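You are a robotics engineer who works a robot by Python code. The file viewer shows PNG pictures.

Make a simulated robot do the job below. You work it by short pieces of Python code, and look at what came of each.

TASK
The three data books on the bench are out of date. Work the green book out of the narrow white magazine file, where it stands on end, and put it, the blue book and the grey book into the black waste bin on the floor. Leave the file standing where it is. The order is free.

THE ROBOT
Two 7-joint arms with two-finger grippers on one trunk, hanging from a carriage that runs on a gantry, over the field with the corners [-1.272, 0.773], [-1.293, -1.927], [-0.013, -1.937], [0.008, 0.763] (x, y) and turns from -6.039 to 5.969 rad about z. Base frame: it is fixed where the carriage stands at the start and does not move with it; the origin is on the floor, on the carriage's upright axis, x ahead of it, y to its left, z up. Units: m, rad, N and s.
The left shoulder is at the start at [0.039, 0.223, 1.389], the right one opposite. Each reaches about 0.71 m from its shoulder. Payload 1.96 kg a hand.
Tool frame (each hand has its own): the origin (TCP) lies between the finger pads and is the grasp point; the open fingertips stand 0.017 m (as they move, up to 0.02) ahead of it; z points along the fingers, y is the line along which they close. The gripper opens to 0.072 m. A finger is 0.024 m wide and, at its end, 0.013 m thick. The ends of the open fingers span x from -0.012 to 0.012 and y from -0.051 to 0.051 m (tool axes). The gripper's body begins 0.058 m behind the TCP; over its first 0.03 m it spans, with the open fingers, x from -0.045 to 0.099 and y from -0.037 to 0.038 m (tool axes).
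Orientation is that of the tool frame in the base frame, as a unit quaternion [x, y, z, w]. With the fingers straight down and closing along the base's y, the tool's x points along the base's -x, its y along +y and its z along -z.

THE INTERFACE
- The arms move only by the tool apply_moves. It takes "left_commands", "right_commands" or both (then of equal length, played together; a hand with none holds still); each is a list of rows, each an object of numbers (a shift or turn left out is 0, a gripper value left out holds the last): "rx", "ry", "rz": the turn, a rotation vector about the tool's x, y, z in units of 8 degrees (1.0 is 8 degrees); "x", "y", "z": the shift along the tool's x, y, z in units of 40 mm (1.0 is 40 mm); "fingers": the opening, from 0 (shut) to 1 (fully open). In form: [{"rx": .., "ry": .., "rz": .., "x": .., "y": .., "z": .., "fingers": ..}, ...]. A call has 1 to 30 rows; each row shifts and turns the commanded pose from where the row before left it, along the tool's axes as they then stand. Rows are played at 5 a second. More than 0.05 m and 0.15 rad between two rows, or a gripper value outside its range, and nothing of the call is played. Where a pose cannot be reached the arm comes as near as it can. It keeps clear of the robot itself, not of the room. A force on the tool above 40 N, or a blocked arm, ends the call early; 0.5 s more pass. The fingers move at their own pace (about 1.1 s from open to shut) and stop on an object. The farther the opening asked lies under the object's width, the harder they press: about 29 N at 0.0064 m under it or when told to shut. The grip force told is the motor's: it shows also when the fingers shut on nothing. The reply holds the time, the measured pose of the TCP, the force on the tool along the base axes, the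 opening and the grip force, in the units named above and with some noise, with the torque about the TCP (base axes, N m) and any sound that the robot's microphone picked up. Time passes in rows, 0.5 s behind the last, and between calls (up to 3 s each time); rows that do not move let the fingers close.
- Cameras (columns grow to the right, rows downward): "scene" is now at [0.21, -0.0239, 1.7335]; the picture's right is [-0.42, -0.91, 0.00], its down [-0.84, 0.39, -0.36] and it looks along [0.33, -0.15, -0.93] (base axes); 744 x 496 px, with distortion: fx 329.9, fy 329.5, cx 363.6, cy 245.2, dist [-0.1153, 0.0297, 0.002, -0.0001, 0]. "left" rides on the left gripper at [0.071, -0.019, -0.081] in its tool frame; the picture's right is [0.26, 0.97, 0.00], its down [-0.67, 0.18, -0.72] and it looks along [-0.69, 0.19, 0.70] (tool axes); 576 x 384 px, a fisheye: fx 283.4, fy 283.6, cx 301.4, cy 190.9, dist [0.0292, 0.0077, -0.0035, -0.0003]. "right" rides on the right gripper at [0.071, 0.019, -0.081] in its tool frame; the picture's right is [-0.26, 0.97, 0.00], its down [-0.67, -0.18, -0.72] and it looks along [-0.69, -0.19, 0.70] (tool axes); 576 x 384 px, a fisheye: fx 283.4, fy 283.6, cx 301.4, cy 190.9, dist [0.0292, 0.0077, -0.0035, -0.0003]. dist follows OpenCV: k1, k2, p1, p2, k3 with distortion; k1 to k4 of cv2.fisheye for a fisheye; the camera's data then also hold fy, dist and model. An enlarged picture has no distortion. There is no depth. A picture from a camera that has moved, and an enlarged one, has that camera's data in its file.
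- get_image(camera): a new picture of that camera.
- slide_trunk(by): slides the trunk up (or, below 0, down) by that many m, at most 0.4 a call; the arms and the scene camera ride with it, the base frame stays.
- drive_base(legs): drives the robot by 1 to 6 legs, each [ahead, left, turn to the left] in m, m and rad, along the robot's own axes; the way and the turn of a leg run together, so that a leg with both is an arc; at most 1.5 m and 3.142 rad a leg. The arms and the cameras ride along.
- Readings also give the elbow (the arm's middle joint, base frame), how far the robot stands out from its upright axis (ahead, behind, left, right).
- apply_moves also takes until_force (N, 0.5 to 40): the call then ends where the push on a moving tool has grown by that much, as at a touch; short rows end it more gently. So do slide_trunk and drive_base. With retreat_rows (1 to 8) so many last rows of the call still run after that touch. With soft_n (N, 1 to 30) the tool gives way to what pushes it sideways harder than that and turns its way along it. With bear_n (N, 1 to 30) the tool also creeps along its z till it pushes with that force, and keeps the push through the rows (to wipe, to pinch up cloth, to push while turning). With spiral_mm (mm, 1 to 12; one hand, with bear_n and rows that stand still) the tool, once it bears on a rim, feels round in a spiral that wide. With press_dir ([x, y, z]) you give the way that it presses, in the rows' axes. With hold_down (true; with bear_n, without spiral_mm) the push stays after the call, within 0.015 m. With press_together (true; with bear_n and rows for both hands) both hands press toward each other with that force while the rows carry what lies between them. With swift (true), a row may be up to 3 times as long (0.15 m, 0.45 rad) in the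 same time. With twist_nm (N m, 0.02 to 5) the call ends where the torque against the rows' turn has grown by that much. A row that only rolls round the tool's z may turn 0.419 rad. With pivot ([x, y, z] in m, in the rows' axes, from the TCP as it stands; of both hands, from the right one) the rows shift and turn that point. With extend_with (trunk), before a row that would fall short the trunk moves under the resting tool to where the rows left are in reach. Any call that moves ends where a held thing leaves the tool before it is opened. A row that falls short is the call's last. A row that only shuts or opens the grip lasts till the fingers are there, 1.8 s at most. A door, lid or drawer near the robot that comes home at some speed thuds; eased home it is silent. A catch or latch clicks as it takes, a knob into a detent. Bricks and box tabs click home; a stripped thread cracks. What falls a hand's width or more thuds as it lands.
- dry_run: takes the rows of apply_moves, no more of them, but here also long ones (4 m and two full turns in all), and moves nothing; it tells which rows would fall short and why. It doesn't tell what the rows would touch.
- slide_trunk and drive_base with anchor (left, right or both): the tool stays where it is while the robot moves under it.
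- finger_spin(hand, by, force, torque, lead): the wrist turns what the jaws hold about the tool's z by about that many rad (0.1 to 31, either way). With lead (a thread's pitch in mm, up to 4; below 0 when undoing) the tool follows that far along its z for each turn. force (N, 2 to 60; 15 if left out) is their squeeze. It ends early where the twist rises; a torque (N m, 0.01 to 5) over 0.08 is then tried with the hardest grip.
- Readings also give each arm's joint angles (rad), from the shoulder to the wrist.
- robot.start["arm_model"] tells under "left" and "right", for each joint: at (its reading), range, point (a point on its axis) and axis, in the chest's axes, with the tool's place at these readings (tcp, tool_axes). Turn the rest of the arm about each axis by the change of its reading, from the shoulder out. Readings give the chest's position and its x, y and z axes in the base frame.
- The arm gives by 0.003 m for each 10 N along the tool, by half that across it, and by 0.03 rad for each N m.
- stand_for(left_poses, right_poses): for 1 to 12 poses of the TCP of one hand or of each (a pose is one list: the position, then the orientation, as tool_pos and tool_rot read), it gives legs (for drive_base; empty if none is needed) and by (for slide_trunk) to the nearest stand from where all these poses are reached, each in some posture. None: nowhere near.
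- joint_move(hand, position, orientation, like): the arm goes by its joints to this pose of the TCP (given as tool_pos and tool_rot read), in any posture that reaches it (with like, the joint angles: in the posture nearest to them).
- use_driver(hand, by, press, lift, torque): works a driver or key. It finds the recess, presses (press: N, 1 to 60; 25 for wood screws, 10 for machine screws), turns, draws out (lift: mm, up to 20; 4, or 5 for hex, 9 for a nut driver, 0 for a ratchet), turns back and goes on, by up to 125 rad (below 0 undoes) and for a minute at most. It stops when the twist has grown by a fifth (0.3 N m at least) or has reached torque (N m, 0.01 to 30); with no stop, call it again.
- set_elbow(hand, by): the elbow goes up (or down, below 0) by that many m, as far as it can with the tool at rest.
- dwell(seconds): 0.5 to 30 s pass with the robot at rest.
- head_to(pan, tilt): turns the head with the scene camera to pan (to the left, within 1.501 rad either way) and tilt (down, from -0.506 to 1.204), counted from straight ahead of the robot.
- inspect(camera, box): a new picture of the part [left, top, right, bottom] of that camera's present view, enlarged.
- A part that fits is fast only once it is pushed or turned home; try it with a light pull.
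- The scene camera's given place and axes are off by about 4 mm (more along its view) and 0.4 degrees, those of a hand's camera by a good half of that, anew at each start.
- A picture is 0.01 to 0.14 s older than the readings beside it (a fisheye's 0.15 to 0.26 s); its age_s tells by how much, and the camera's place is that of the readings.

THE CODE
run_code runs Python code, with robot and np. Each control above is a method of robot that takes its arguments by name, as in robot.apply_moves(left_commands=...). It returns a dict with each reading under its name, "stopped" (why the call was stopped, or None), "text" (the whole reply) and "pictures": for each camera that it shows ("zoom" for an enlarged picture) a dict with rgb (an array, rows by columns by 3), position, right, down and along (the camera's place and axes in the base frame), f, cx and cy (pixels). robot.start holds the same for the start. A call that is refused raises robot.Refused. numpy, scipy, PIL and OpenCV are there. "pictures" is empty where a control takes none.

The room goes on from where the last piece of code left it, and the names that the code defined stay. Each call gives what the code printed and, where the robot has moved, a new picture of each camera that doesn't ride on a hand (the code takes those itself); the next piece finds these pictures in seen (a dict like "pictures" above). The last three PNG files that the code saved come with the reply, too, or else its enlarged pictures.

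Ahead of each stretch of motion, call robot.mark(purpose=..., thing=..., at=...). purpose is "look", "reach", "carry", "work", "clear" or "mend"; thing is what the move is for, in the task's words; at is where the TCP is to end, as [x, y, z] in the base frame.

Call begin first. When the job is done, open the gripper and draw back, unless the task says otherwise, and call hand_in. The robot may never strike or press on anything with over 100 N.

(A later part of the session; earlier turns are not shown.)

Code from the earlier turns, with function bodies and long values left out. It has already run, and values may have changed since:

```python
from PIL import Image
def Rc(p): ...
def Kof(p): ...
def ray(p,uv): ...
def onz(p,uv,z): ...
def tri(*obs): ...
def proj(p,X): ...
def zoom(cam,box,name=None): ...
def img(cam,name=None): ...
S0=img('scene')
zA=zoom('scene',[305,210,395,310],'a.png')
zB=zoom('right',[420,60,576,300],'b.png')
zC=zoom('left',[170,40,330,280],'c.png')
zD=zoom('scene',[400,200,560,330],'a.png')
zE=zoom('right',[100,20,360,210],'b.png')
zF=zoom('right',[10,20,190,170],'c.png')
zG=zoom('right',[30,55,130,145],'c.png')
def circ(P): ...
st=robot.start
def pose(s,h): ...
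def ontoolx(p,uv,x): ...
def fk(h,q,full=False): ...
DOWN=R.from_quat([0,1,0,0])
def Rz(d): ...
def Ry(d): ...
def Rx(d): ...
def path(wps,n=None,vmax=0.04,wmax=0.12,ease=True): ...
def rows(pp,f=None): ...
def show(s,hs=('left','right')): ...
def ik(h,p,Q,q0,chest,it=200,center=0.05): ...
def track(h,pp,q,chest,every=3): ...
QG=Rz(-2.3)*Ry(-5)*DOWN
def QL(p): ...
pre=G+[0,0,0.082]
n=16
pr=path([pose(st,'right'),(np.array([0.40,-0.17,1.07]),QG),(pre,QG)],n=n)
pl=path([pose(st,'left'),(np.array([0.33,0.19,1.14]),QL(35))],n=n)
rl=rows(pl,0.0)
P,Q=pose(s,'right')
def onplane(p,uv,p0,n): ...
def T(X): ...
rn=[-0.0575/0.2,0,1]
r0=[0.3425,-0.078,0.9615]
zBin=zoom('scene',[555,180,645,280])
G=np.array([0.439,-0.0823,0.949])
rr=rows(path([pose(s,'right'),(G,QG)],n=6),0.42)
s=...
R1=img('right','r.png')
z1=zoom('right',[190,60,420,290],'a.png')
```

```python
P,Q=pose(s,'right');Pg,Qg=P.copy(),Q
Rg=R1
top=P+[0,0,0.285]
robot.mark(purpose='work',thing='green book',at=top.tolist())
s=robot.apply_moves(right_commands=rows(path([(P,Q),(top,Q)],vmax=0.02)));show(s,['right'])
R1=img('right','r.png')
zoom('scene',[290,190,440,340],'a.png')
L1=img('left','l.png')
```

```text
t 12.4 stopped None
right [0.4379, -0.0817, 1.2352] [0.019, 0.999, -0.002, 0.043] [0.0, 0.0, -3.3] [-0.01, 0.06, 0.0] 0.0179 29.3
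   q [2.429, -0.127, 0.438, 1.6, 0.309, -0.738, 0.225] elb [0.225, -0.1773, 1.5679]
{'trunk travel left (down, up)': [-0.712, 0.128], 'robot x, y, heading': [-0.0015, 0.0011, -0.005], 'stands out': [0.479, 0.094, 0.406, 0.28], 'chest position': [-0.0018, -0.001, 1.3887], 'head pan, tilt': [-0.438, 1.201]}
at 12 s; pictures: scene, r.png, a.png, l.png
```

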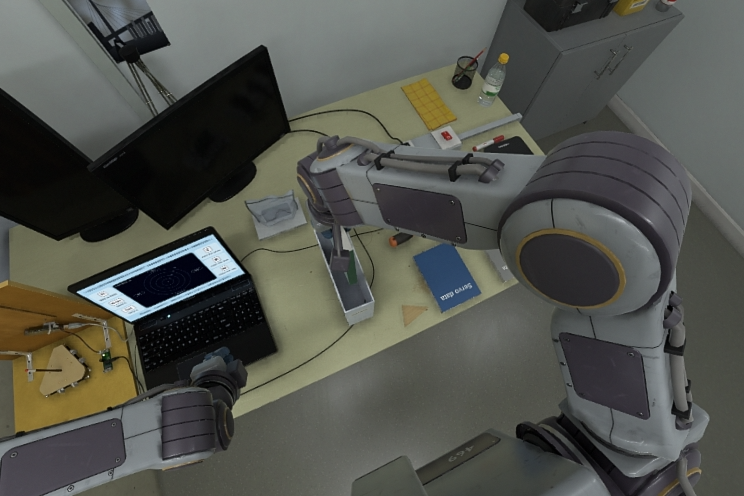

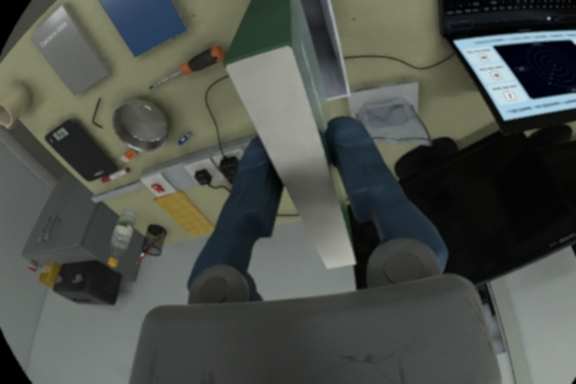

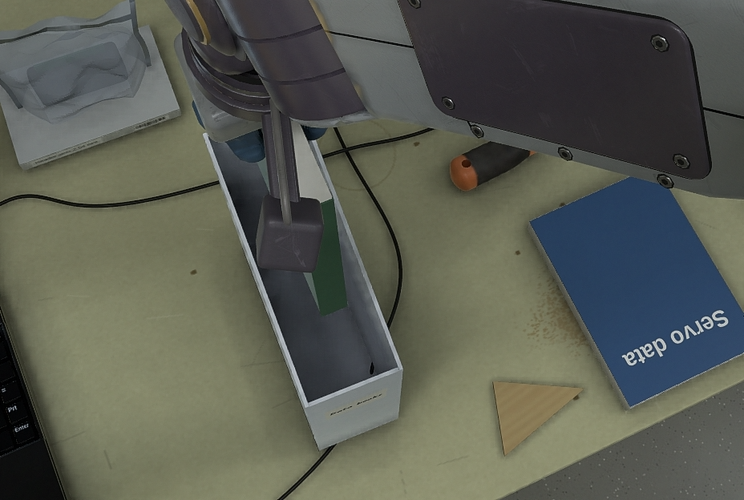

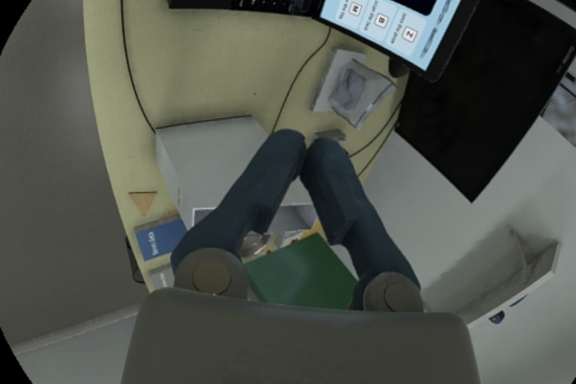

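```python
top2=[(330,150),(375,143),(430,155),(485,190),(520,240),(531,290),(520,332),(490,361),(440,374),(390,370),(345,352)]
bot2=[(170,400),(205,423),(250,432),(295,421),(325,395),(335,360)]
print(circ([onz(zBin,u,0.0) for u in bot2]))
for h in (0.25,0.27,0.29): print(h,circ([onz(zBin,u,h) for u in top2]),circ([onz(zG,u,h) for u in top]))
print('wall',[onz(zF,u,0) for u in [(0,425),(245,576)]],[onz(seen['scene'],u,0) for u in [(608,105),(743,240)]])
yb=-0.366
def flat_wps(y):
    return [(np.array([0.345,y,0.86]),QL(35)),(np.array([0.345,y,0.80]),QL(35)),(np.array([0.265,y,0.80]),QL(35)),(np.array([0.20,y,0.85]),QL(55)),(np.array([0.135,y,0.82]),QL(78)),(np.array([0.135,y,0.775]),QL(88)),(np.array([0.208,y,0.773]),QL(88)),(np.array([0.19,y,0.85]),QL(88)),(np.array([0.10,y,0.92]),QL(60)),(np.array([0.06,y,0.93]),QL(12))]
for xb,h in [(-0.22,1.12),(-0.25,1.12),(-0.25,1.06),(-0.2,1.17)]:
    ch=np.array([xb,yb-0.2,h]);q=s['left_joint angles'];print(xb,h)
    for p,Qq in flat_wps(yb):
        q,e=ik('left',p,Qq,q,ch);print('  ',np.round(q,2),round(e,4),np.round(fk('left',q,True)[2][3]+ch,2))
```

```text
(array([ 0.2885, -1.4371,  0.1266]), np.float64(0.0016838571349423737))
Traceback (most recent call last):
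  File "code12", line 5, in <module>
    for h in (0.25,0.27,0.29): print(h,circ([onz(zBin,u,h) for u in top2]),circ([onz(zG,u,h) for u in top]))
                                                                                 ~~~^^^^^^^^
  File "code2", line 23, in onz
    d=ray(p,uv);o=np.array(p['position']);return o+d*(z-o[2])/d[2]
  File "code2", line 8, in ray
    uv=np.array(uv,float).reshape(-1,1,2)
ValueError: cannot reshape array of size 1 into shape (1,2)
at 12 s; pictures: none, as the robot has not moved
```

```python
top1=[(121,300),(135,274),(175,265),(230,277),(290,306),(345,353),(374,395),(245,434),(190,402),(145,355)]
for h in (0.25,0.27,0.29): print(h,circ([onz(zBin,u,h) for u in top2]),circ([onz(zG,u,h) for u in top1]))
print('wall',[onz(zF,u,0) for u in [(0,425),(245,576)]],[onz(S0,u,0) for u in [(608,105),(743,240)]])
yb=-0.366
def flat_wps(y):
    return [(np.array([0.345,y,0.86]),QL(35)),(np.array([0.345,y,0.80]),QL(35)),(np.array([0.265,y,0.80]),QL(35)),(np.array([0.20,y,0.85]),QL(55)),(np.array([0.135,y,0.82]),QL(78)),(np.array([0.135,y,0.775]),QL(88)),(np.array([0.208,y,0.773]),QL(88)),(np.array([0.19,y,0.85]),QL(88)),(np.array([0.10,y,0.92]),QL(60)),(np.array([0.06,y,0.93]),QL(12))]
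for xb,h in [(-0.22,1.12),(-0.25,1.12),(-0.25,1.06),(-0.2,1.17)]:
    ch=np.array([xb,yb-0.2,h]);q=s['left_joint angles'];print(xb,h)
    for p,Qq in flat_wps(yb):
        q,e=ik('left',p,Qq,q,ch);print('  ',np.round(q,2),round(e,4),np.round(fk('left',q,True)[2][3]+ch,2))
```

```text
0.25 (array([ 0.2712, -1.4556,  0.1367]), np.float64(0.004145462618450252)) (array([ 0.2812, -1.4624,  0.1384]), np.float64(0.0035869535570757505))
0.27 (array([ 0.2704, -1.4363,  0.1349]), np.float64(0.004089575020740588)) (array([ 0.2779, -1.4367,  0.1354]), np.float64(0.0035084558333934313))
0.29 (array([ 0.2696, -1.417 ,  0.133 ]), np.float64(0.004033687422821952)) (array([ 0.2746, -1.411 ,  0.1324]), np.float64(0.0034299581073951035))
wall [array([-0.1657, -2.4729, -0.    ]), array([ 0.6031, -2.4405,  0.    ])] [array([ 1.0703, -2.4428,  0.    ]), array([-0.1673, -2.5239,  0.    ])]
-0.22 1.12
   [ 1.86  0.36  0.71  1.37  0.57  0.12 -2.06] 0.0 [ 0.07 -0.27  1.17]
   [ 1.7   0.3   0.66  1.24  0.45  0.16 -2.07] 0.0 [ 0.07 -0.28  1.13]
   [ 1.82  0.44  0.62  1.7   0.48  0.44 -1.97] 0.0 [ 0.06 -0.25  1.16]
   [ 1.94  0.53  0.45  2.19  0.26  1.11 -2.01] 0.0 [ 0.04 -0.22  1.18]
   [ 1.62 -0.07 -0.    2.15 -0.21  1.9  -1.75] 0.0 [ 0.08 -0.36  1.1 ]
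   [ 1.31  0.11  0.25  1.83  0.36  1.99 -1.46] 0.0173 [ 0.06 -0.32  1.03]
   [ 1.39  0.05  0.21  1.63  0.39  1.78 -1.39] 0.0 [ 0.07 -0.34  1.05]
   [ 1.64  0.18  0.31  2.01  0.46  1.89 -1.45] 0.0 [ 0.08 -0.3   1.11]
   [ 1.64  1.16  0.99  2.49  0.54  1.48 -2.38] 0.0982 [-0.06 -0.11  1.11]
   [ 2.43  0.71  0.82  2.49  1.02 -0.04 -1.46] 0.0282 [-0.03 -0.19  1.27]
-0.25 1.12
   [ 1.8   0.28  0.69  1.15  0.54  0.   -2.1 ] 0.0 [ 0.04 -0.29  1.16]
   [ 1.64  0.22  0.64  1.01  0.43  0.02 -2.09] 0.0 [ 0.05 -0.3   1.12]
   [ 1.79  0.39  0.62  1.55  0.46  0.34 -2.  ] 0.0 [ 0.04 -0.26  1.15]
   [ 1.94  0.5   0.47  2.07  0.26  1.   -2.  ] 0.0 [ 0.02 -0.23  1.18]
   [ 1.66 -0.09 -0.05  2.08 -0.33  1.79 -1.82] 0.0 [ 0.05 -0.36  1.11]
   [ 1.38 -0.08 -0.04  1.77 -0.25  1.93 -1.77] 0.0 [ 0.04 -0.36  1.04]
   [ 1.41 -0.02  0.    1.54 -0.22  1.67 -1.8 ] 0.0 [ 0.04 -0.35  1.05]
   [ 1.7  -0.04 -0.    1.93 -0.22  1.77 -1.78] 0.0 [ 0.05 -0.35  1.13]
   [ 1.63  1.14  1.02  2.49  0.41  1.38 -2.52] 0.0484 [-0.08 -0.12  1.11]
   [ 2.26  0.77  0.98  2.42  1.16 -0.05 -1.58] 0.0 [-0.04 -0.18  1.24]
-0.25 1.06
   [ 1.96  0.29  0.69  1.23  0.61 -0.07 -2.07] 0.0 [ 0.03 -0.28  1.14]
   [ 1.82  0.26  0.65  1.16  0.51 -0.01 -2.06] 0.0 [ 0.04 -0.29  1.1 ]
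   [ 1.97  0.43  0.64  1.67  0.57  0.27 -1.96] 0.0 [ 0.02 -0.25  1.13]
   [ 2.15  0.54  0.55  2.19  0.53  0.9  -1.83] 0.0 [-0.   -0.22  1.17]
   [ 1.89  0.07  0.12  2.29 -0.01  1.76 -1.71] 0.0 [ 0.05 -0.33  1.12]
   [ 1.6   0.02  0.1   2.03  0.04  1.97 -1.64] 0.0 [ 0.05 -0.34  1.04]
   [ 1.65  0.02  0.11  1.81  0.07  1.7  -1.61] 0.0 [ 0.05 -0.34  1.05]
   [ 1.93  0.09  0.16  2.14  0.11  1.73 -1.64] 0.0 [ 0.04 -0.33  1.13]
   [ 2.48  0.02  0.57  2.49  1.24  0.97 -0.5 ] 0.108 [-0.03 -0.35  1.25]
   [ 2.73  0.61  0.68  2.42  0.87 -0.33 -1.56] 0.0 [-0.1  -0.21  1.26]
-0.2 1.17
   [ 1.76  0.37  0.69  1.39  0.5   0.24 -2.06] 0.0 [ 0.09 -0.27  1.2 ]
   [ 1.58  0.3   0.63  1.22  0.38  0.25 -2.08] 0.0 [ 0.09 -0.28  1.15]
   [ 1.68  0.42  0.58  1.66  0.38  0.54 -2.  ] 0.0 [ 0.09 -0.25  1.17]
   [ 1.78  0.41  0.28  2.11 -0.16  1.21 -2.21] 0.0 [ 0.08 -0.25  1.19]
   [ 1.39 -0.15 -0.11  1.97 -0.4   1.95 -1.83] 0.0 [ 0.09 -0.38  1.1 ]
   [ 1.11  0.07  0.23  1.61  0.36  1.99 -1.43] 0.0137 [ 0.06 -0.33  1.03]
   [ 1.19  0.02  0.18  1.42  0.38  1.78 -1.37] 0.0 [ 0.07 -0.34  1.05]
   [ 1.44  0.15  0.29  1.86  0.47  1.95 -1.41] 0.0 [ 0.09 -0.31  1.11]
   [ 1.72  0.7   0.59  2.49  0.6   1.7  -1.85] 0.043 [ 0.05 -0.19  1.18]
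   [ 2.27  0.63  0.71  2.49  0.93  0.22 -1.42] 0.0456 [ 0.02 -0.2   1.3 ]
at 12 s; pictures: none, as the robot has not moved
```

```python
def flat_wps(y):
    return [(np.array([0.335,y,0.84]),QL(45)),(np.array([0.335,y,0.80]),QL(45)),(np.array([0.255,y,0.80]),QL(45)),(np.array([0.20,y,0.84]),QL(60)),(np.array([0.14,y,0.82]),QL(78)),(np.array([0.14,y,0.775]),QL(88)),(np.array([0.208,y,0.773]),QL(88)),(np.array([0.18,y,0.85]),QL(85)),(np.array([0.10,y,0.89]),QL(50)),(np.array([0.03,y,0.86]),QL(12))]
for xb,h in [(-0.31,1.05),(-0.31,1.0),(-0.34,1.02)]:
    ch=np.array([xb,yb-0.21,h]);q=s['left_joint angles'];print(xb,h)
    for p,Qq in flat_wps(yb):
        q,e=ik('left',p,Qq,q,ch);print('  ',np.round(q,2),round(e,4),np.round(fk('left',q,True)[2][3]+ch,2))
QGB=Ry(-8)*Rz(-90)*Ry(-5)*DOWN
pp=path([pose(s,'right'),(np.array([0.38,-0.16,1.235]),Ry(-4)*Rz(-40)*Ry(-5)*DOWN),(np.array([0.32,-0.20,1.19]),QGB)])
q=track('right',pp,s['right_joint angles'],s['chest position'])
print(robot.dry_run(right_commands=rows(pp))['text'])
for xb,h in [(-0.05,0.72),(-0.05,0.70)]:
  ch=np.array([xb,-1.436,h])
  for p in ([0.23,-1.44,0.5],[0.23,-1.44,0.3],[0.23,-1.44,0.18]):
    qq,e=ik('right',np.array(p),QGB,q,ch);print('R',np.round(qq,2),e)
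  ql=s['left_joint angles']
  for p in ([0.25,-1.44,0.5],[0.25,-1.44,0.3],[0.25,-1.44,0.155]):
    ql,e=ik('left',np.array(p),QL(12),ql,ch);print('L',np.round(ql,2),e)
```

```text
-0.31 1.05
   [ 1.83  0.24  0.65  1.    0.44 -0.   -2.12] 0.0 [-0.02 -0.31  1.09]
   [ 1.72  0.21  0.61  0.92  0.37  0.02 -2.1 ] 0.0 [-0.01 -0.31  1.07]
   [ 1.92  0.4   0.59  1.52  0.41  0.35 -2.03] 0.0 [-0.03 -0.27  1.11]
   [ 2.08  0.52  0.49  1.96  0.27  0.84 -2.04] 0.0 [-0.05 -0.24  1.14]
   [ 1.96 -0.01 -0.08  2.11 -0.49  1.5  -1.98] 0.0 [-0.02 -0.35  1.12]
   [ 1.68 -0.09 -0.12  1.87 -0.43  1.74 -1.87] 0.0 [-0.01 -0.37  1.05]
   [ 1.66  0.03 -0.01  1.61 -0.38  1.47 -1.94] 0.0 [-0.01 -0.34  1.05]
   [ 2.    0.02 -0.04  2.   -0.41  1.47 -1.96] 0.0 [-0.02 -0.35  1.13]
   [ 2.56  0.32  0.3   2.41  0.44  0.67 -1.57] 0.0 [-0.11 -0.28  1.24]
   [ 2.61  0.38  0.37  2.31  0.53 -0.15 -1.62] 0.0 [-0.12 -0.27  1.25]
-0.31 1.0
   [ 1.94  0.26  0.67  1.04  0.51 -0.06 -2.12] 0.0 [-0.02 -0.3   1.07]
   [ 1.86  0.24  0.63  1.01  0.44 -0.02 -2.1 ] 0.0 [-0.02 -0.31  1.05]
   [ 2.05  0.44  0.64  1.58  0.51  0.28 -2.02] 0.0 [-0.04 -0.26  1.09]
   [ 2.23  0.57  0.56  2.02  0.44  0.75 -1.98] 0.0 [-0.08 -0.23  1.12]
   [ 2.17  0.04 -0.06  2.24 -0.51  1.42 -2.06] 0.0 [-0.04 -0.34  1.12]
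   [ 1.86 -0.14 -0.16  2.04 -0.53  1.72 -1.9 ] 0.0 [-0.01 -0.38  1.05]
   [ 1.84  0.05 -0.03  1.77 -0.48  1.46 -2.04] 0.0 [-0.01 -0.34  1.04]
   [ 2.19  0.09 -0.02  2.11 -0.47  1.39 -2.08] 0.0 [-0.04 -0.33  1.13]
   [ 2.81  0.21  0.22  2.43  0.32  0.47 -1.54] 0.0 [-0.16 -0.31  1.23]
   [ 2.83  0.28  0.28  2.31  0.4  -0.35 -1.6 ] 0.0 [-0.17 -0.29  1.23]
-0.34 1.02
   [ 1.78  0.12  0.57  0.69  0.42 -0.23 -2.1 ] 0.0 [-0.04 -0.34  1.05]
   [ 1.68  0.1   0.53  0.62  0.36 -0.21 -2.07] 0.0 [-0.04 -0.34  1.02]
   [ 1.92  0.38  0.67  1.37  0.47  0.22 -2.08] 0.0 [-0.06 -0.27  1.09]
   [ 2.11  0.53  0.57  1.86  0.36  0.7  -2.05] 0.0 [-0.09 -0.23  1.12]
   [ 2.06  0.17  0.02  2.07 -0.52  1.34 -2.2 ] 0.0 [-0.06 -0.31  1.12]
   [ 1.78 -0.07 -0.14  1.86 -0.62  1.62 -2.03] 0.0 [-0.04 -0.37  1.05]
   [ 1.73  0.13  0.05  1.57 -0.51  1.34 -2.15] 0.0 [-0.04 -0.32  1.03]
   [ 2.07  0.18  0.05  1.94 -0.49  1.31 -2.2 ] 0.0 [-0.06 -0.31  1.12]
   [ 2.64  0.31  0.3   2.3   0.4   0.49 -1.62] 0.0 [-0.16 -0.28  1.23]
   [ 2.65  0.36  0.38  2.18  0.54 -0.31 -1.67] 0.0 [-0.16 -0.27  1.23]
0 [ 0.438 -0.082  1.235] [ 2.42 -0.12  0.46  1.59  0.35 -0.74  0.2 ] 0.0 elb [ 0.226 -0.181  1.566]
3 [ 0.415 -0.117  1.235] [ 2.47  0.04  0.54  1.78  0.52 -0.61  0.34] 0.0 elb [ 0.22  -0.22   1.577]
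6 [ 0.385 -0.155  1.235] [ 2.51  0.22  0.61  1.98  0.69 -0.47  0.62] 0.0 elb [ 0.209 -0.265  1.583]
9 [ 0.359 -0.178  1.229] [ 2.51  0.36  0.66  2.13  0.81 -0.37  0.95] 0.0 elb [ 0.203 -0.299  1.578]
12 [ 0.335 -0.195  1.209] [ 2.47  0.45  0.68  2.25  0.88 -0.25  1.32] 0.0 elb [ 0.205 -0.322  1.565]
15 [ 0.32 -0.2   1.19] [ 2.41  0.49  0.7   2.31  0.91 -0.16  1.59] 0.0 elb [ 0.213 -0.33   1.552]
every row is in reach
R [ 2.17 -0.15  1.13  2.01  1.   -0.26  2.11] 1.1663754959555193e-06
R [ 1.53 -0.34  0.73  1.56  0.87  0.13  1.92] 1.911282757382301e-05
R [ 1.02 -0.38  0.6   0.92  0.78  0.16  1.56] 1.3354529906387158e-05
L [ 2.01 -0.05  1.24  1.98  1.17 -0.08 -1.13] 8.238941424267343e-06
L [ 1.51 -0.27  0.76  1.56  0.84  0.26 -1.3 ] 4.702259447157573e-06
L [ 0.92 -0.38  0.51  0.74  0.61  0.16 -1.66] 9.633822928212193e-07
R [ 2.25 -0.13  1.15  2.02  0.98 -0.33  2.11] 9.618044884899122e-07
R [ 1.59 -0.32  0.78  1.63  0.91  0.12  1.95] 1.3865122399948784e-05
R [ 1.13 -0.37  0.59  1.07  0.79  0.16  1.66] 1.8022787522847364e-05
L [ 2.09 -0.04  1.26  2.    1.15 -0.15 -1.12] 6.069728955384438e-06
L [ 1.6  -0.28  0.77  1.64  0.83  0.22 -1.24] 5.585991197207449e-06
L [ 1.04 -0.38  0.5   0.92  0.62  0.18 -1.54] 4.0105860339102765e-06
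at 12 s; pictures: scene
```

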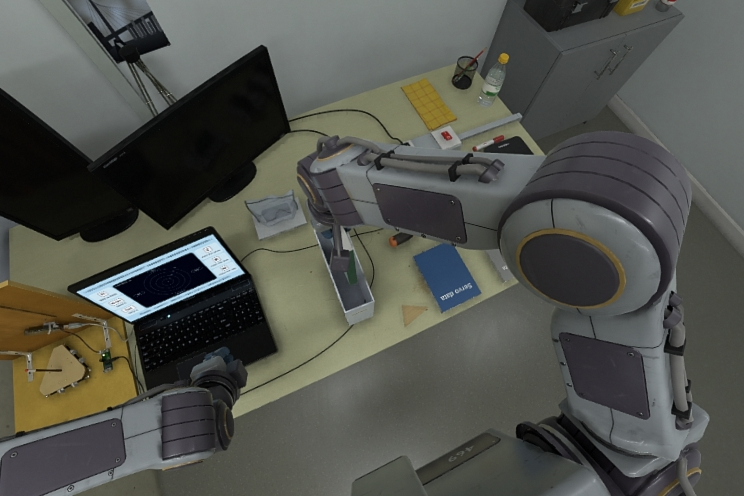

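```python
robot.mark(purpose='carry',thing='green book',at=[0.32,-0.20,1.19])
s=robot.apply_moves(right_commands=rows(pp));show(s,['right'])
assert s['stopped'] is None and s['right_gripper_width']>0.01
robot.mark(purpose='reach',thing='blue book',at=[0.335,-0.366,0.80])
s=robot.drive_base(legs=[[-0.31,-0.576,0]]);show(s)
assert s['stopped'] is None
img('scene','a.png')
```

```text
t 15.9 stopped None
right [0.3208, -0.199, 1.1875] [0.707, 0.703, 0.019, 0.078] [-0.2, -0.2, -2.8] [0.02, 0.05, -0.02] 0.0179 29.4
   q [2.566, 0.26, 0.428, 2.32, 0.557, -0.192, 1.641] elb [0.1991, -0.2752, 1.5888]
{'trunk travel left (down, up)': [-0.712, 0.128], 'robot x, y, heading': [-0.0015, 0.0011, -0.005], 'stands out': [0.351, 0.094, 0.406, 0.341], 'chest position': [-0.0018, -0.0009, 1.3887], 'head pan, tilt': [-0.438, 1.201]}
t 19.6 stopped None
left [0.0258, -0.3974, 1.1408] [0.667, 0.681, 0.217, 0.208] [-0.6, 1.1, -0.4] [0.01, 0.01, -0.01] 0.0001 25.2
   q [2.061, 0.518, 0.737, 2.487, 1.019, 0.747, -1.342] elb [-0.0507, -0.2522, 1.4836]
right [0.0244, -0.7886, 1.1888] [0.701, 0.709, 0.02, 0.077] [-0.5, 0.0, -3.3] [0.05, 0.06, -0.02] 0.0179 28.3
   q [2.566, 0.26, 0.428, 2.32, 0.555, -0.19, 1.641] elb [-0.0975, -0.8704, 1.5903]
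{'trunk travel left (down, up)': [-0.712, 0.128], 'robot x, y, heading': [-0.302, -0.5962, 0.017], 'stands out': [0.352, 0.094, 0.406, 0.341], 'chest position': [-0.3016, -0.5947, 1.3896], 'head pan, tilt': [-0.438, 1.201]}
at 20 s; pictures: scene, a.png
```

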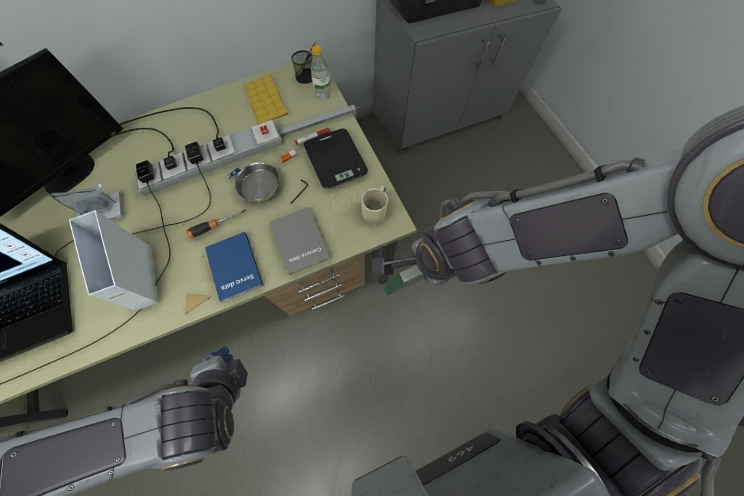

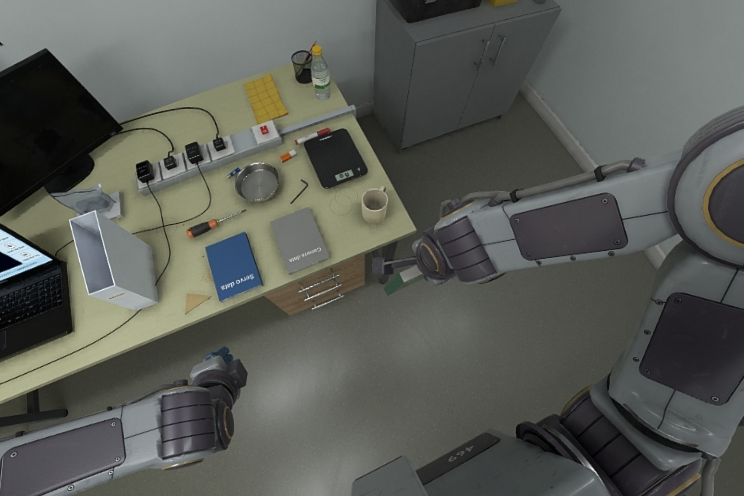

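```python
S1=img('scene');zS1=zoom('scene',[180,195,350,315])
s=robot.slide_trunk(by=-0.33);show(s)
S2=img('scene');L2=img('left','l.png')
c=proj(S2,[[0.35,-0.47,0.78]])[0];print(c)
zS2=zoom('scene',[int(c[0]-95),int(c[1]-60),int(c[0]+95),int(c[1]+80)],'a.png')
Image.fromarray(zS1['rgb']).save('b.png')
```

```text
t 24.2 stopped None
left [0.0261, -0.3987, 0.8125] [0.667, 0.681, 0.217, 0.209] [0.9, -1.1, 0.3] [-0.02, -0.01, 0.02] 0.0001 25.0
   q [2.063, 0.52, 0.737, 2.489, 1.021, 0.745, -1.344] elb [-0.0498, -0.253, 1.1549]
right [0.0234, -0.7883, 0.8593] [0.7, 0.71, 0.02, 0.077] [-0.7, -0.8, -3.6] [0.02, 0.02, 0.01] 0.0179 28.9
   q [2.566, 0.26, 0.429, 2.32, 0.559, -0.194, 1.641] elb [-0.0988, -0.868, 1.2589]
{'trunk travel left (down, up)': [-0.382, 0.458], 'robot x, y, heading': [-0.3021, -0.5965, 0.017], 'stands out': [0.352, 0.094, 0.407, 0.342], 'chest position': [-0.3019, -0.5948, 1.0602], 'head pan, tilt': [-0.438, 1.201]}
[221.4357 202.5418]
at 24 s; pictures: scene, l.png, a.png, b.png
```

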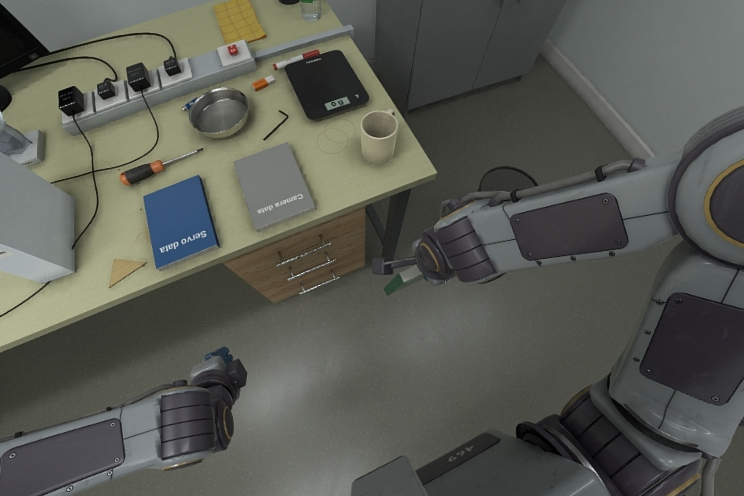

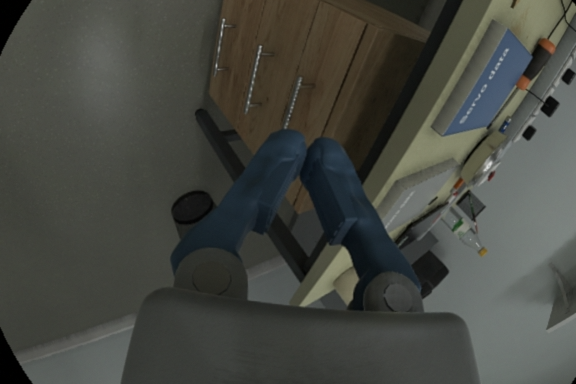

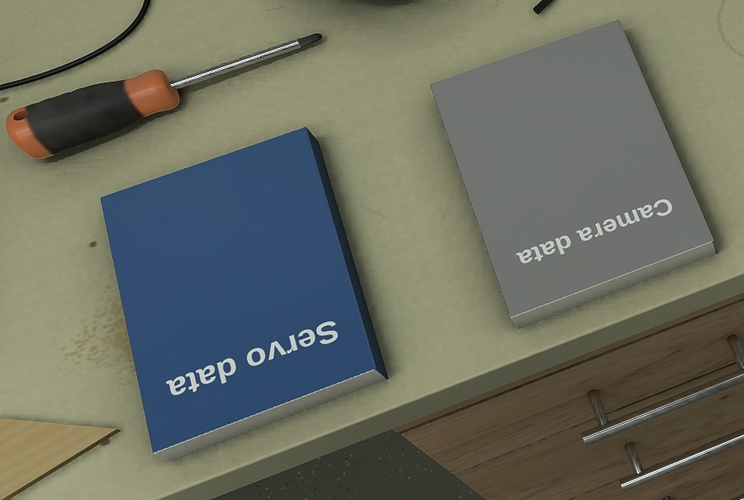

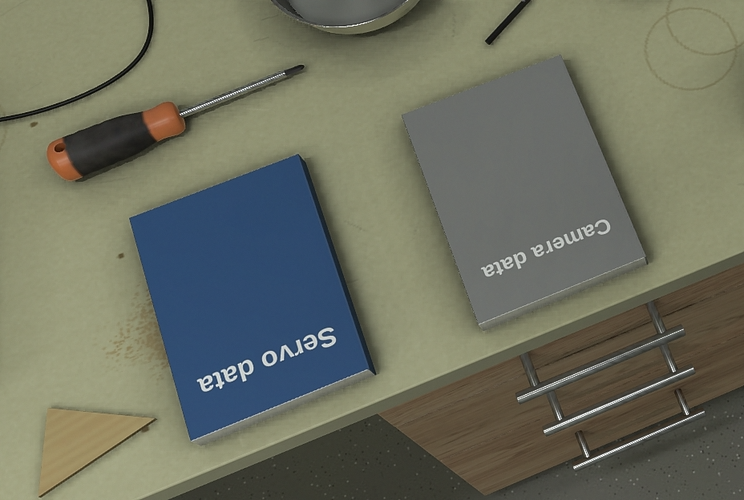

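```python
print('blue NL top',tri((zS2,(153,452)),(L2,(509,30))))
print('blue NR top',tri((zS2,(375,369)),(L2,(443,135))))
print('blue NR bot',tri((zS2,(387,379)),(L2,(432,126))))
print('blue NL bot',tri((zS2,(169,462)),(L2,(493,20))))
for u in [(153,452),(375,369),(307,127),(100,198)]: print('blue',onz(zS2,u,0.786))
for u in [(511,318),(713,241),(618,20),(430,85)]: print('grey',onz(zS2,u,0.786))
for u in [(100,499),(400,400),(743,265)]: print('edge',onz(zS2,u,0.763))
print('blue FR',tri((zS2,(307,127)),(zD,(249,154)),(zE,(411,433))))
print('grey FR',tri((zS2,(618,20)),(zD,(467,58)),(zE,(233,470))))
zL=zoom('left',[380,0,560,170],'l.png')
w=flat_wps(-0.366)
pp=path([pose(s,'left'),(np.array([0.20,-0.372,0.85]),QL(42))]+w[:2])+path(w[1:3])[1:]+path(w[2:7],vmax=0.045,wmax=0.14,ease=False)[1:]
print(len(pp));print(robot.dry_run(left_commands=rows(pp))['text'])
```

```text
blue NL top (array([ 0.2565, -0.3035,  0.7838]), array([0.0001, 0.0001]))
blue NR top (array([ 0.2572, -0.4344,  0.7805]), array([0.001, 0.001]))
blue NR bot (array([ 0.2569, -0.4347,  0.7642]), array([0.0012, 0.0012]))
blue NL bot (array([ 0.2562, -0.3024,  0.7656]), array([0.0004, 0.0004]))
blue [ 0.2552 -0.3046  0.786 ]
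blue [ 0.2535 -0.4369  0.786 ]
blue [ 0.4399 -0.4399  0.786 ]
blue [ 0.441  -0.3058  0.786 ]
grey [ 0.2524 -0.5219  0.786 ]
grey [ 0.2517 -0.6543  0.786 ]
grey [ 0.4383 -0.6558  0.786 ]
grey [ 0.439 -0.523  0.786]
edge [ 0.2514 -0.2586  0.763 ]
edge [ 0.2398 -0.4391  0.763 ]
edge [ 0.2401 -0.6673  0.763 ]
blue FR (array([ 0.448 , -0.4365,  0.7771]), array([0.0008, 0.0016, 0.0023]))
grey FR (array([ 0.4457, -0.656 ,  0.7786]), array([0.0009, 0.0016, 0.0023]))
24
every row is in reach
at 24 s; pictures: scene, l.png
```

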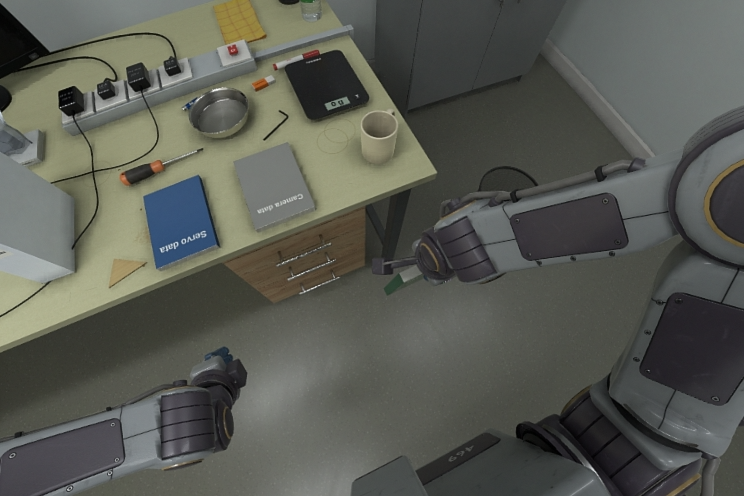

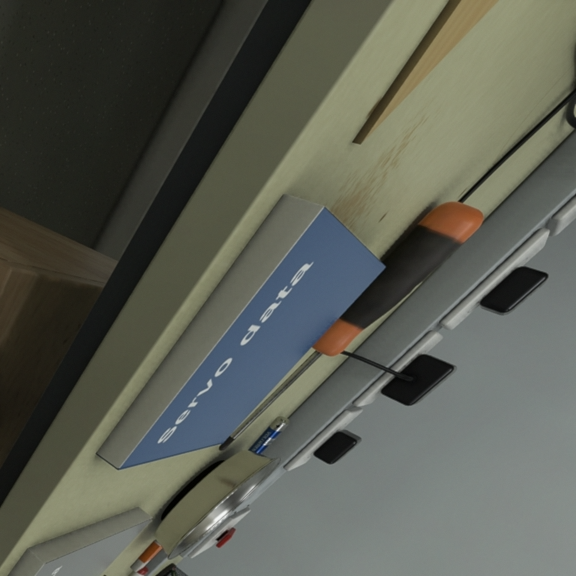

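```python
yb=-0.370
robot.mark(purpose='reach',thing='blue book',at=[0.338,yb,0.803])
pp=path([pose(s,'left'),(np.array([0.20,-0.378,0.85]),QL(42)),(np.array([0.338,yb,0.815]),QL(45))])
s=robot.apply_moves(left_commands=rows(pp));show(s,['left'])
assert s['stopped'] is None
P,Q=pose(s,'left')
s=robot.apply_moves(left_commands=rows(path([(P,Q),(P+[0,0,-0.025],Q)],n=6,ease=False)),until_force=3);show(s,['left'])
L3=img('left','l.png')
```

```text
t 26.9 stopped None
left [0.3382, -0.3691, 0.8161] [0.653, 0.652, 0.272, 0.271] [-0.5, -0.8, 0.2] [-0.01, 0.01, -0.01] 0.0001 25.0
   q [1.707, 0.288, 0.764, 0.951, 0.433, 0.065, -2.248] elb [-0.0122, -0.3118, 1.0739]
{'trunk travel left (down, up)': [-0.382, 0.458], 'robot x, y, heading': [-0.3021, -0.5965, 0.017], 'stands out': [0.664, 0.094, 0.351, 0.341], 'chest position': [-0.302, -0.5948, 1.0603], 'head pan, tilt': [-0.438, 1.201]}
t 28.7 stopped stopped in row 6 (left hand): the force on the tool changed by as much as was asked; the commanded pose now lies on the row's line, as far along as the tool got
left [0.3391, -0.3685, 0.7978] [0.653, 0.652, 0.272, 0.271] [0.7, -0.6, 0.8] [-0.04, 0.0, 0.01] 0.0001 25.4
   q [1.651, 0.264, 0.745, 0.892, 0.394, 0.058, -2.244] elb [-0.009, -0.3171, 1.0615]
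{'trunk travel left (down, up)': [-0.383, 0.457], 'robot x, y, heading': [-0.3021, -0.5965, 0.017], 'stands out': [0.666, 0.094, 0.345, 0.341], 'chest position': [-0.3018, -0.5948, 1.0602], 'head pan, tilt': [-0.438, 1.201], 'stopped in row 6 (left hand)': "the force on the tool changed by as much as was asked; the commanded pose now lies on the row's line, as far along as the tool got"}
at 29 s; pictures: scene, l.png
```

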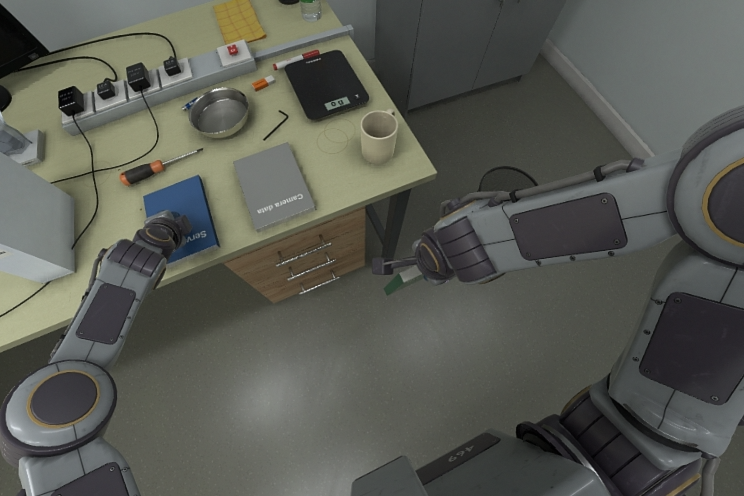

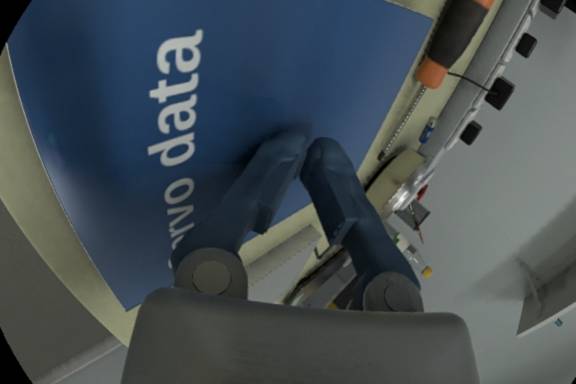

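```python
P,Q=pose(s,'left')
E=P+[-0.08,0,0]
robot.mark(purpose='work',thing='blue book',at=E.tolist())
rl=[{'x':0}]*2+rows(path([(P,Q),(E,Q)],n=11))
s=robot.apply_moves(left_commands=rl,bear_n=9,press_dir=Q.inv().apply([0,0,-1]).tolist());show(s,['left'])
L3=img('left','l.png')
zS3=zoom('scene',[120,170,290,320],'a.png')
```

```text
t 31.8 stopped None
left [0.2614, -0.3691, 0.7962] [0.651, 0.653, 0.274, 0.275] [4.0, -0.4, 8.5] [0.03, -0.07, 0.0] 0.0001 25.0
   q [1.838, 0.475, 0.689, 1.492, 0.403, 0.389, -2.155] elb [-0.03, -0.2631, 1.1052]
{'trunk travel left (down, up)': [-0.383, 0.457], 'robot x, y, heading': [-0.3021, -0.5965, 0.017], 'stands out': [0.589, 0.094, 0.4, 0.341], 'chest position': [-0.3013, -0.5947, 1.0599], 'head pan, tilt': [-0.438, 1.201]}
at 32 s; pictures: scene, l.png, a.png
```

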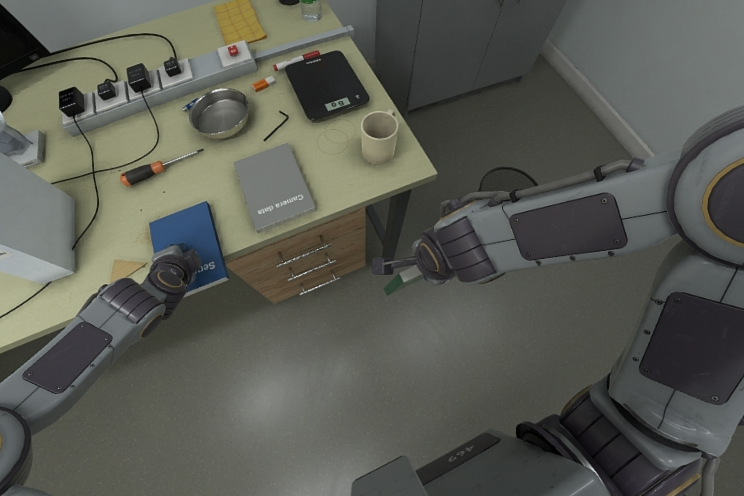

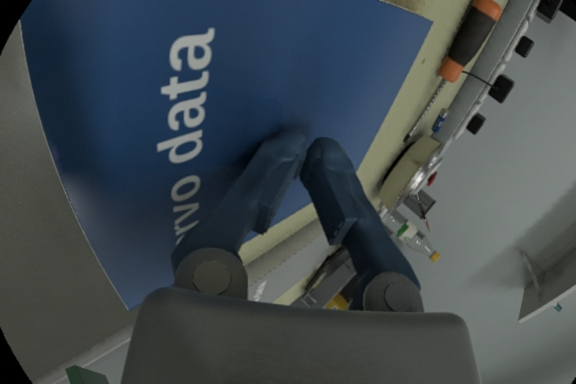

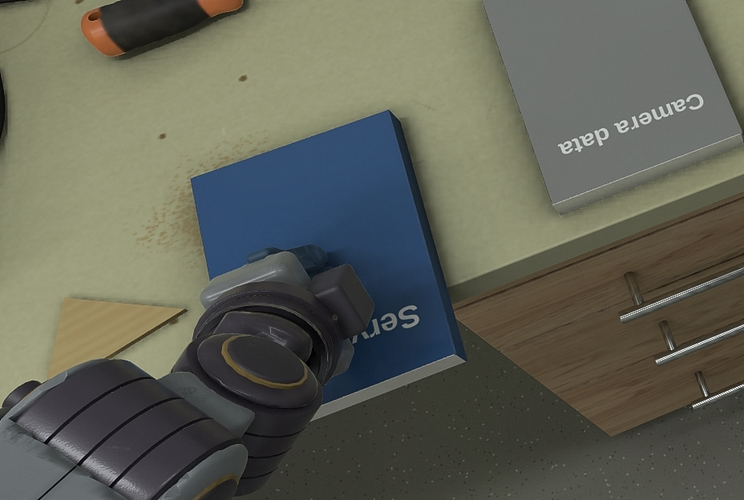

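```python
for u in [(455,353),(388,110),(191,178),(320,404)]: print('blue',onz(zS3,u,0.782))
print('edge',onz(zS3,(448,287),0.763))
def pinch_path(P,Q,y,xe,n=None):
    # xe: near end of the book
    w=[(P,Q),(np.array([xe+0.035,y,0.832]),QL(57)),(np.array([xe-0.03,y,0.815]),QL(75)),(np.array([xe-0.038,y,0.783]),QL(85)),(np.array([xe-0.015,y,0.7735]),QL(88)),(np.array([0.209,y,0.773]),QL(88))]
    return path(w,vmax=0.022,wmax=0.1,n=n)
def fo(t): return float(np.clip((t-0.08)/0.35,0,1)*0.75)
def clear(pp,xe):
    for i,(p,q) in enumerate(pp):
        o=fo(i/(len(pp)-1))*0.036
        pts=np.array([[0,sg*(o+dy),dz] for sg in(-1,1) for dy,dz in [(0,0.018),(0.007,0.02),(0.014,0.01),(0.015,0)]]+[[0,sg*0.037,-0.055] for sg in(-1,1)])
        W=q.apply(pts)+p
        dx=np.maximum(xe-W[:,0],0);dz=np.maximum(np.abs(W[:,2]-0.773)-0.009,0)
        print(i,np.round(p,3),round(np.hypot(dx,dz).min(),4))
P,Q=pose(s,'left')
pp=pinch_path(P,Q,yb,0.183);clear(pp,0.183)
print(robot.dry_run(left_commands=rows(pp,fo))['text'])
```

```text
blue [ 0.1822 -0.4349  0.782 ]
blue [ 0.3695 -0.4387  0.782 ]
blue [ 0.3724 -0.3057  0.782 ]
blue [ 0.1843 -0.3505  0.782 ]
edge [ 0.2364 -0.4372  0.763 ]
0 [ 0.261 -0.369  0.796] 0.0
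1 [ 0.256 -0.369  0.803] 0.0027
2 [ 0.245 -0.37   0.817] 0.0126
3 [ 0.229 -0.37   0.829] 0.0207
4 [ 0.211 -0.37   0.832] 0.0176
5 [ 0.189 -0.37   0.829] 0.0087
6 [ 0.167 -0.37   0.823] 0.0096
7 [ 0.153 -0.37   0.815] 0.0194
8 [ 0.147 -0.37   0.798] 0.0219
9 [ 0.145 -0.37   0.782] 0.0243
10 [ 0.166 -0.37   0.774] 0.0179
11 [ 0.186 -0.37   0.773] 0.0175
12 [ 0.202 -0.37   0.773] 0.0174
13 [ 0.209 -0.37   0.773] 0.0174
every row is in reach
at 32 s; pictures: scene
```

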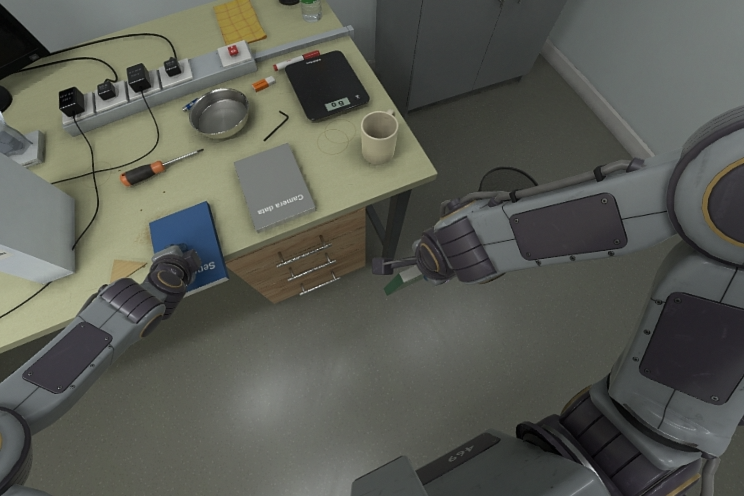

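```python
def pinch_path(P,Q,y,xe,n=None,zc=0.773,xg=0.209):
    w=[(P,Q),(np.array([xe+0.035,y,0.837]),QL(57)),(np.array([xe-0.03,y,0.818]),QL(75)),(np.array([xe-0.036,y,zc+0.01]),QL(85)),(np.array([xe-0.015,y,zc+0.0005]),QL(88)),(np.array([xg,y,zc]),QL(88))]
    return path(w,vmax=0.022,wmax=0.1,n=n)
robot.mark(purpose='reach',thing='blue book',at=[0.209,yb,0.773])
pp=pinch_path(P+[-0.002,0,-0.0015],QL(45),yb,0.183,n=15)
s=robot.apply_moves(left_commands=rows(pp,fo));show(s,['left'])
L4=img('left','l.png')
zL=zoom('left',[180,40,430,300],'a.png')
```

```text
t 35.2 stopped None
left [0.2073, -0.371, 0.7741] [0.508, 0.508, 0.492, 0.492] [0.3, -0.3, -0.2] [-0.02, 0.03, 0.02] 0.0535 0.1
   q [1.555, 0.068, -0.113, 1.511, -0.916, 1.461, -2.37] elb [-0.0059, -0.3497, 1.0284]
{'trunk travel left (down, up)': [-0.383, 0.457], 'robot x, y, heading': [-0.3021, -0.5965, 0.017], 'stands out': [0.534, 0.094, 0.319, 0.341], 'chest position': [-0.3024, -0.5948, 1.0618], 'head pan, tilt': [-0.438, 1.201]}
at 35 s; pictures: scene, l.png, a.png
```

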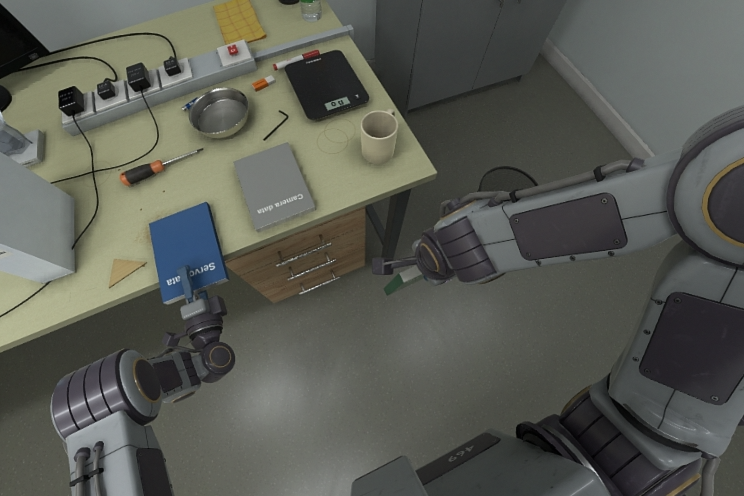

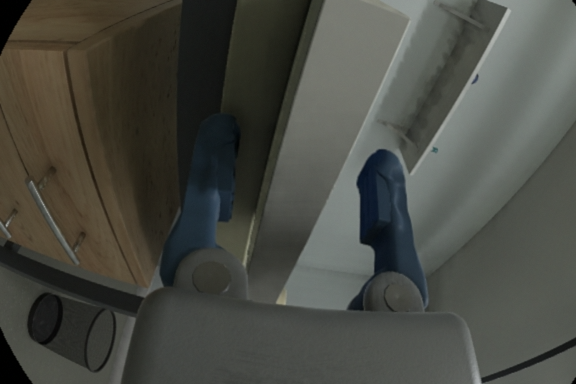

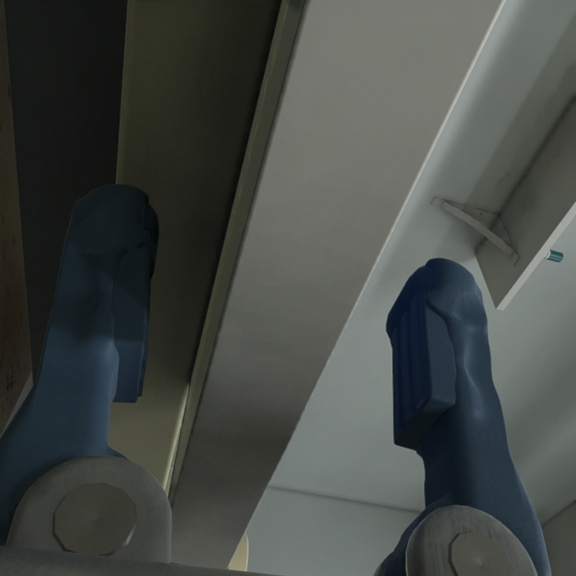

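```python
P,Q=pose(s,'left')
for u in [(305,0),(232,288),(172,505),(505,0),(362,288),(240,545)]:
    X=onplane(zL,u,[0.183,0,0],[1,0,0]);print(u,X,T(X))
zBin2=zoom('left',[15,280,130,383],'a.png')
```

```text
(305, 0) [ 0.183  -0.3096  0.7612] [ 0.0614 -0.0137 -0.0239]
(232, 288) [ 0.183  -0.345   0.7617] [ 0.026  -0.0132 -0.0239]
(172, 505) [ 0.183  -0.4088  0.7617] [-0.0378 -0.0132 -0.0239]
(505, 0) [ 0.183  -0.3047  0.7786] [ 0.0663  0.0037 -0.0244]
(362, 288) [ 0.183  -0.3399  0.7787] [ 0.0311  0.0038 -0.0244]
(240, 545) [ 0.183  -0.4233  0.78  ] [-0.0523  0.0051 -0.0245]
at 35 s; pictures: a.png
```

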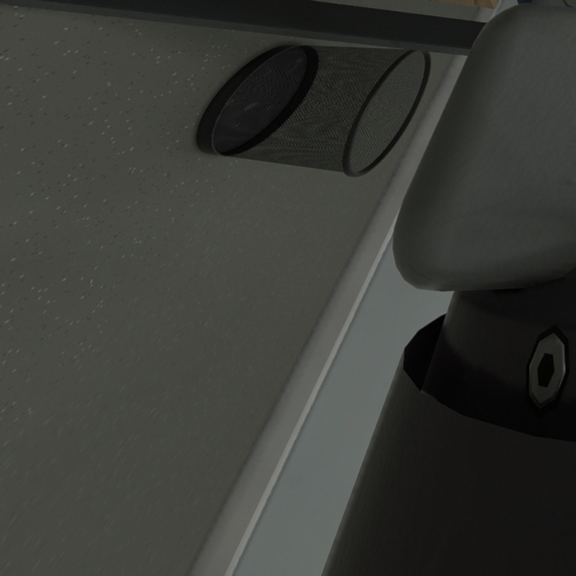

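```python
Gb=P+[0.002,0,-0.003]
robot.mark(purpose='reach',thing='blue book',at=Gb.tolist())
rl=rows([(P,Q),(Gb,Q)],0.5)+[dict(fingers=0.0)]
s=robot.apply_moves(left_commands=rl);show(s,['left'])
P,Q=pose(s,'left')
def lift_path(P,Q,y,xe=0.04):
    return path([(P,Q),(np.array([0.19,y,0.84]),QL(88)),(np.array([0.125,y,0.88]),QL(73)),(np.array([0.07,y,0.885]),QL(48)),(np.array([xe,y,0.87]),QL(12))],vmax=0.02,wmax=0.1)
pp=lift_path(P,Q,yb)
for p,q in pp: print(np.round(p,3),np.round(p+(Ry(14)*q).apply([0,-0.009,0.167]),3))
print(robot.dry_run(left_commands=rows(pp))['text'])
L4=img('left','l.png')
```

```text
t 36.5 stopped None
left [0.2079, -0.3706, 0.7701] [0.509, 0.508, 0.491, 0.492] [0.3, 0.7, 0.1] [0.03, 0.06, 0.0] 0.0181 28.7
   q [1.543, 0.077, -0.098, 1.491, -0.901, 1.447, -2.368] elb [-0.0064, -0.3451, 1.0244]
{'trunk travel left (down, up)': [-0.383, 0.457], 'robot x, y, heading': [-0.3021, -0.5965, 0.017], 'stands out': [0.535, 0.094, 0.318, 0.342], 'chest position': [-0.3025, -0.5948, 1.0617], 'head pan, tilt': [-0.438, 1.201]}
[ 0.208 -0.371  0.77 ] [ 0.366 -0.371  0.716]
[ 0.208 -0.371  0.778] [ 0.366 -0.371  0.723]
[ 0.206 -0.37   0.794] [ 0.364 -0.371  0.739]
[ 0.201 -0.37   0.813] [ 0.359 -0.37   0.758]
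[ 0.195 -0.37   0.83 ] [ 0.353 -0.37   0.775]
[ 0.188 -0.37   0.843] [ 0.345 -0.37   0.786]
[ 0.174 -0.37   0.856] [ 0.327 -0.37   0.789]
[ 0.156 -0.37   0.868] [ 0.305 -0.37   0.791]
[ 0.138 -0.37   0.877] [ 0.281 -0.37   0.79 ]
[ 0.122 -0.37   0.88 ] [ 0.259 -0.37   0.784]
[ 0.108 -0.37   0.882] [ 0.235 -0.37   0.773]
[ 0.095 -0.37   0.884] [ 0.211 -0.37   0.763]
[ 0.083 -0.37   0.884] [ 0.187 -0.37   0.754]
[ 0.073 -0.37   0.885] [ 0.165 -0.37   0.745]
[ 0.066 -0.37   0.885] [ 0.144 -0.37   0.737]
[ 0.06  -0.37   0.884] [ 0.123 -0.37   0.729]
[ 0.054 -0.37   0.883] [ 0.103 -0.37   0.723]
[ 0.048 -0.37   0.88 ] [ 0.082 -0.37   0.717]
[ 0.044 -0.37   0.878] [ 0.062 -0.37   0.711]
[ 0.041 -0.37   0.874] [ 0.044 -0.37   0.707]
[ 0.04  -0.37   0.871] [ 0.031 -0.37   0.704]
[ 0.04 -0.37  0.87] [ 0.025 -0.37   0.703]
every row is in reach
at 37 s; pictures: scene, l.png
```

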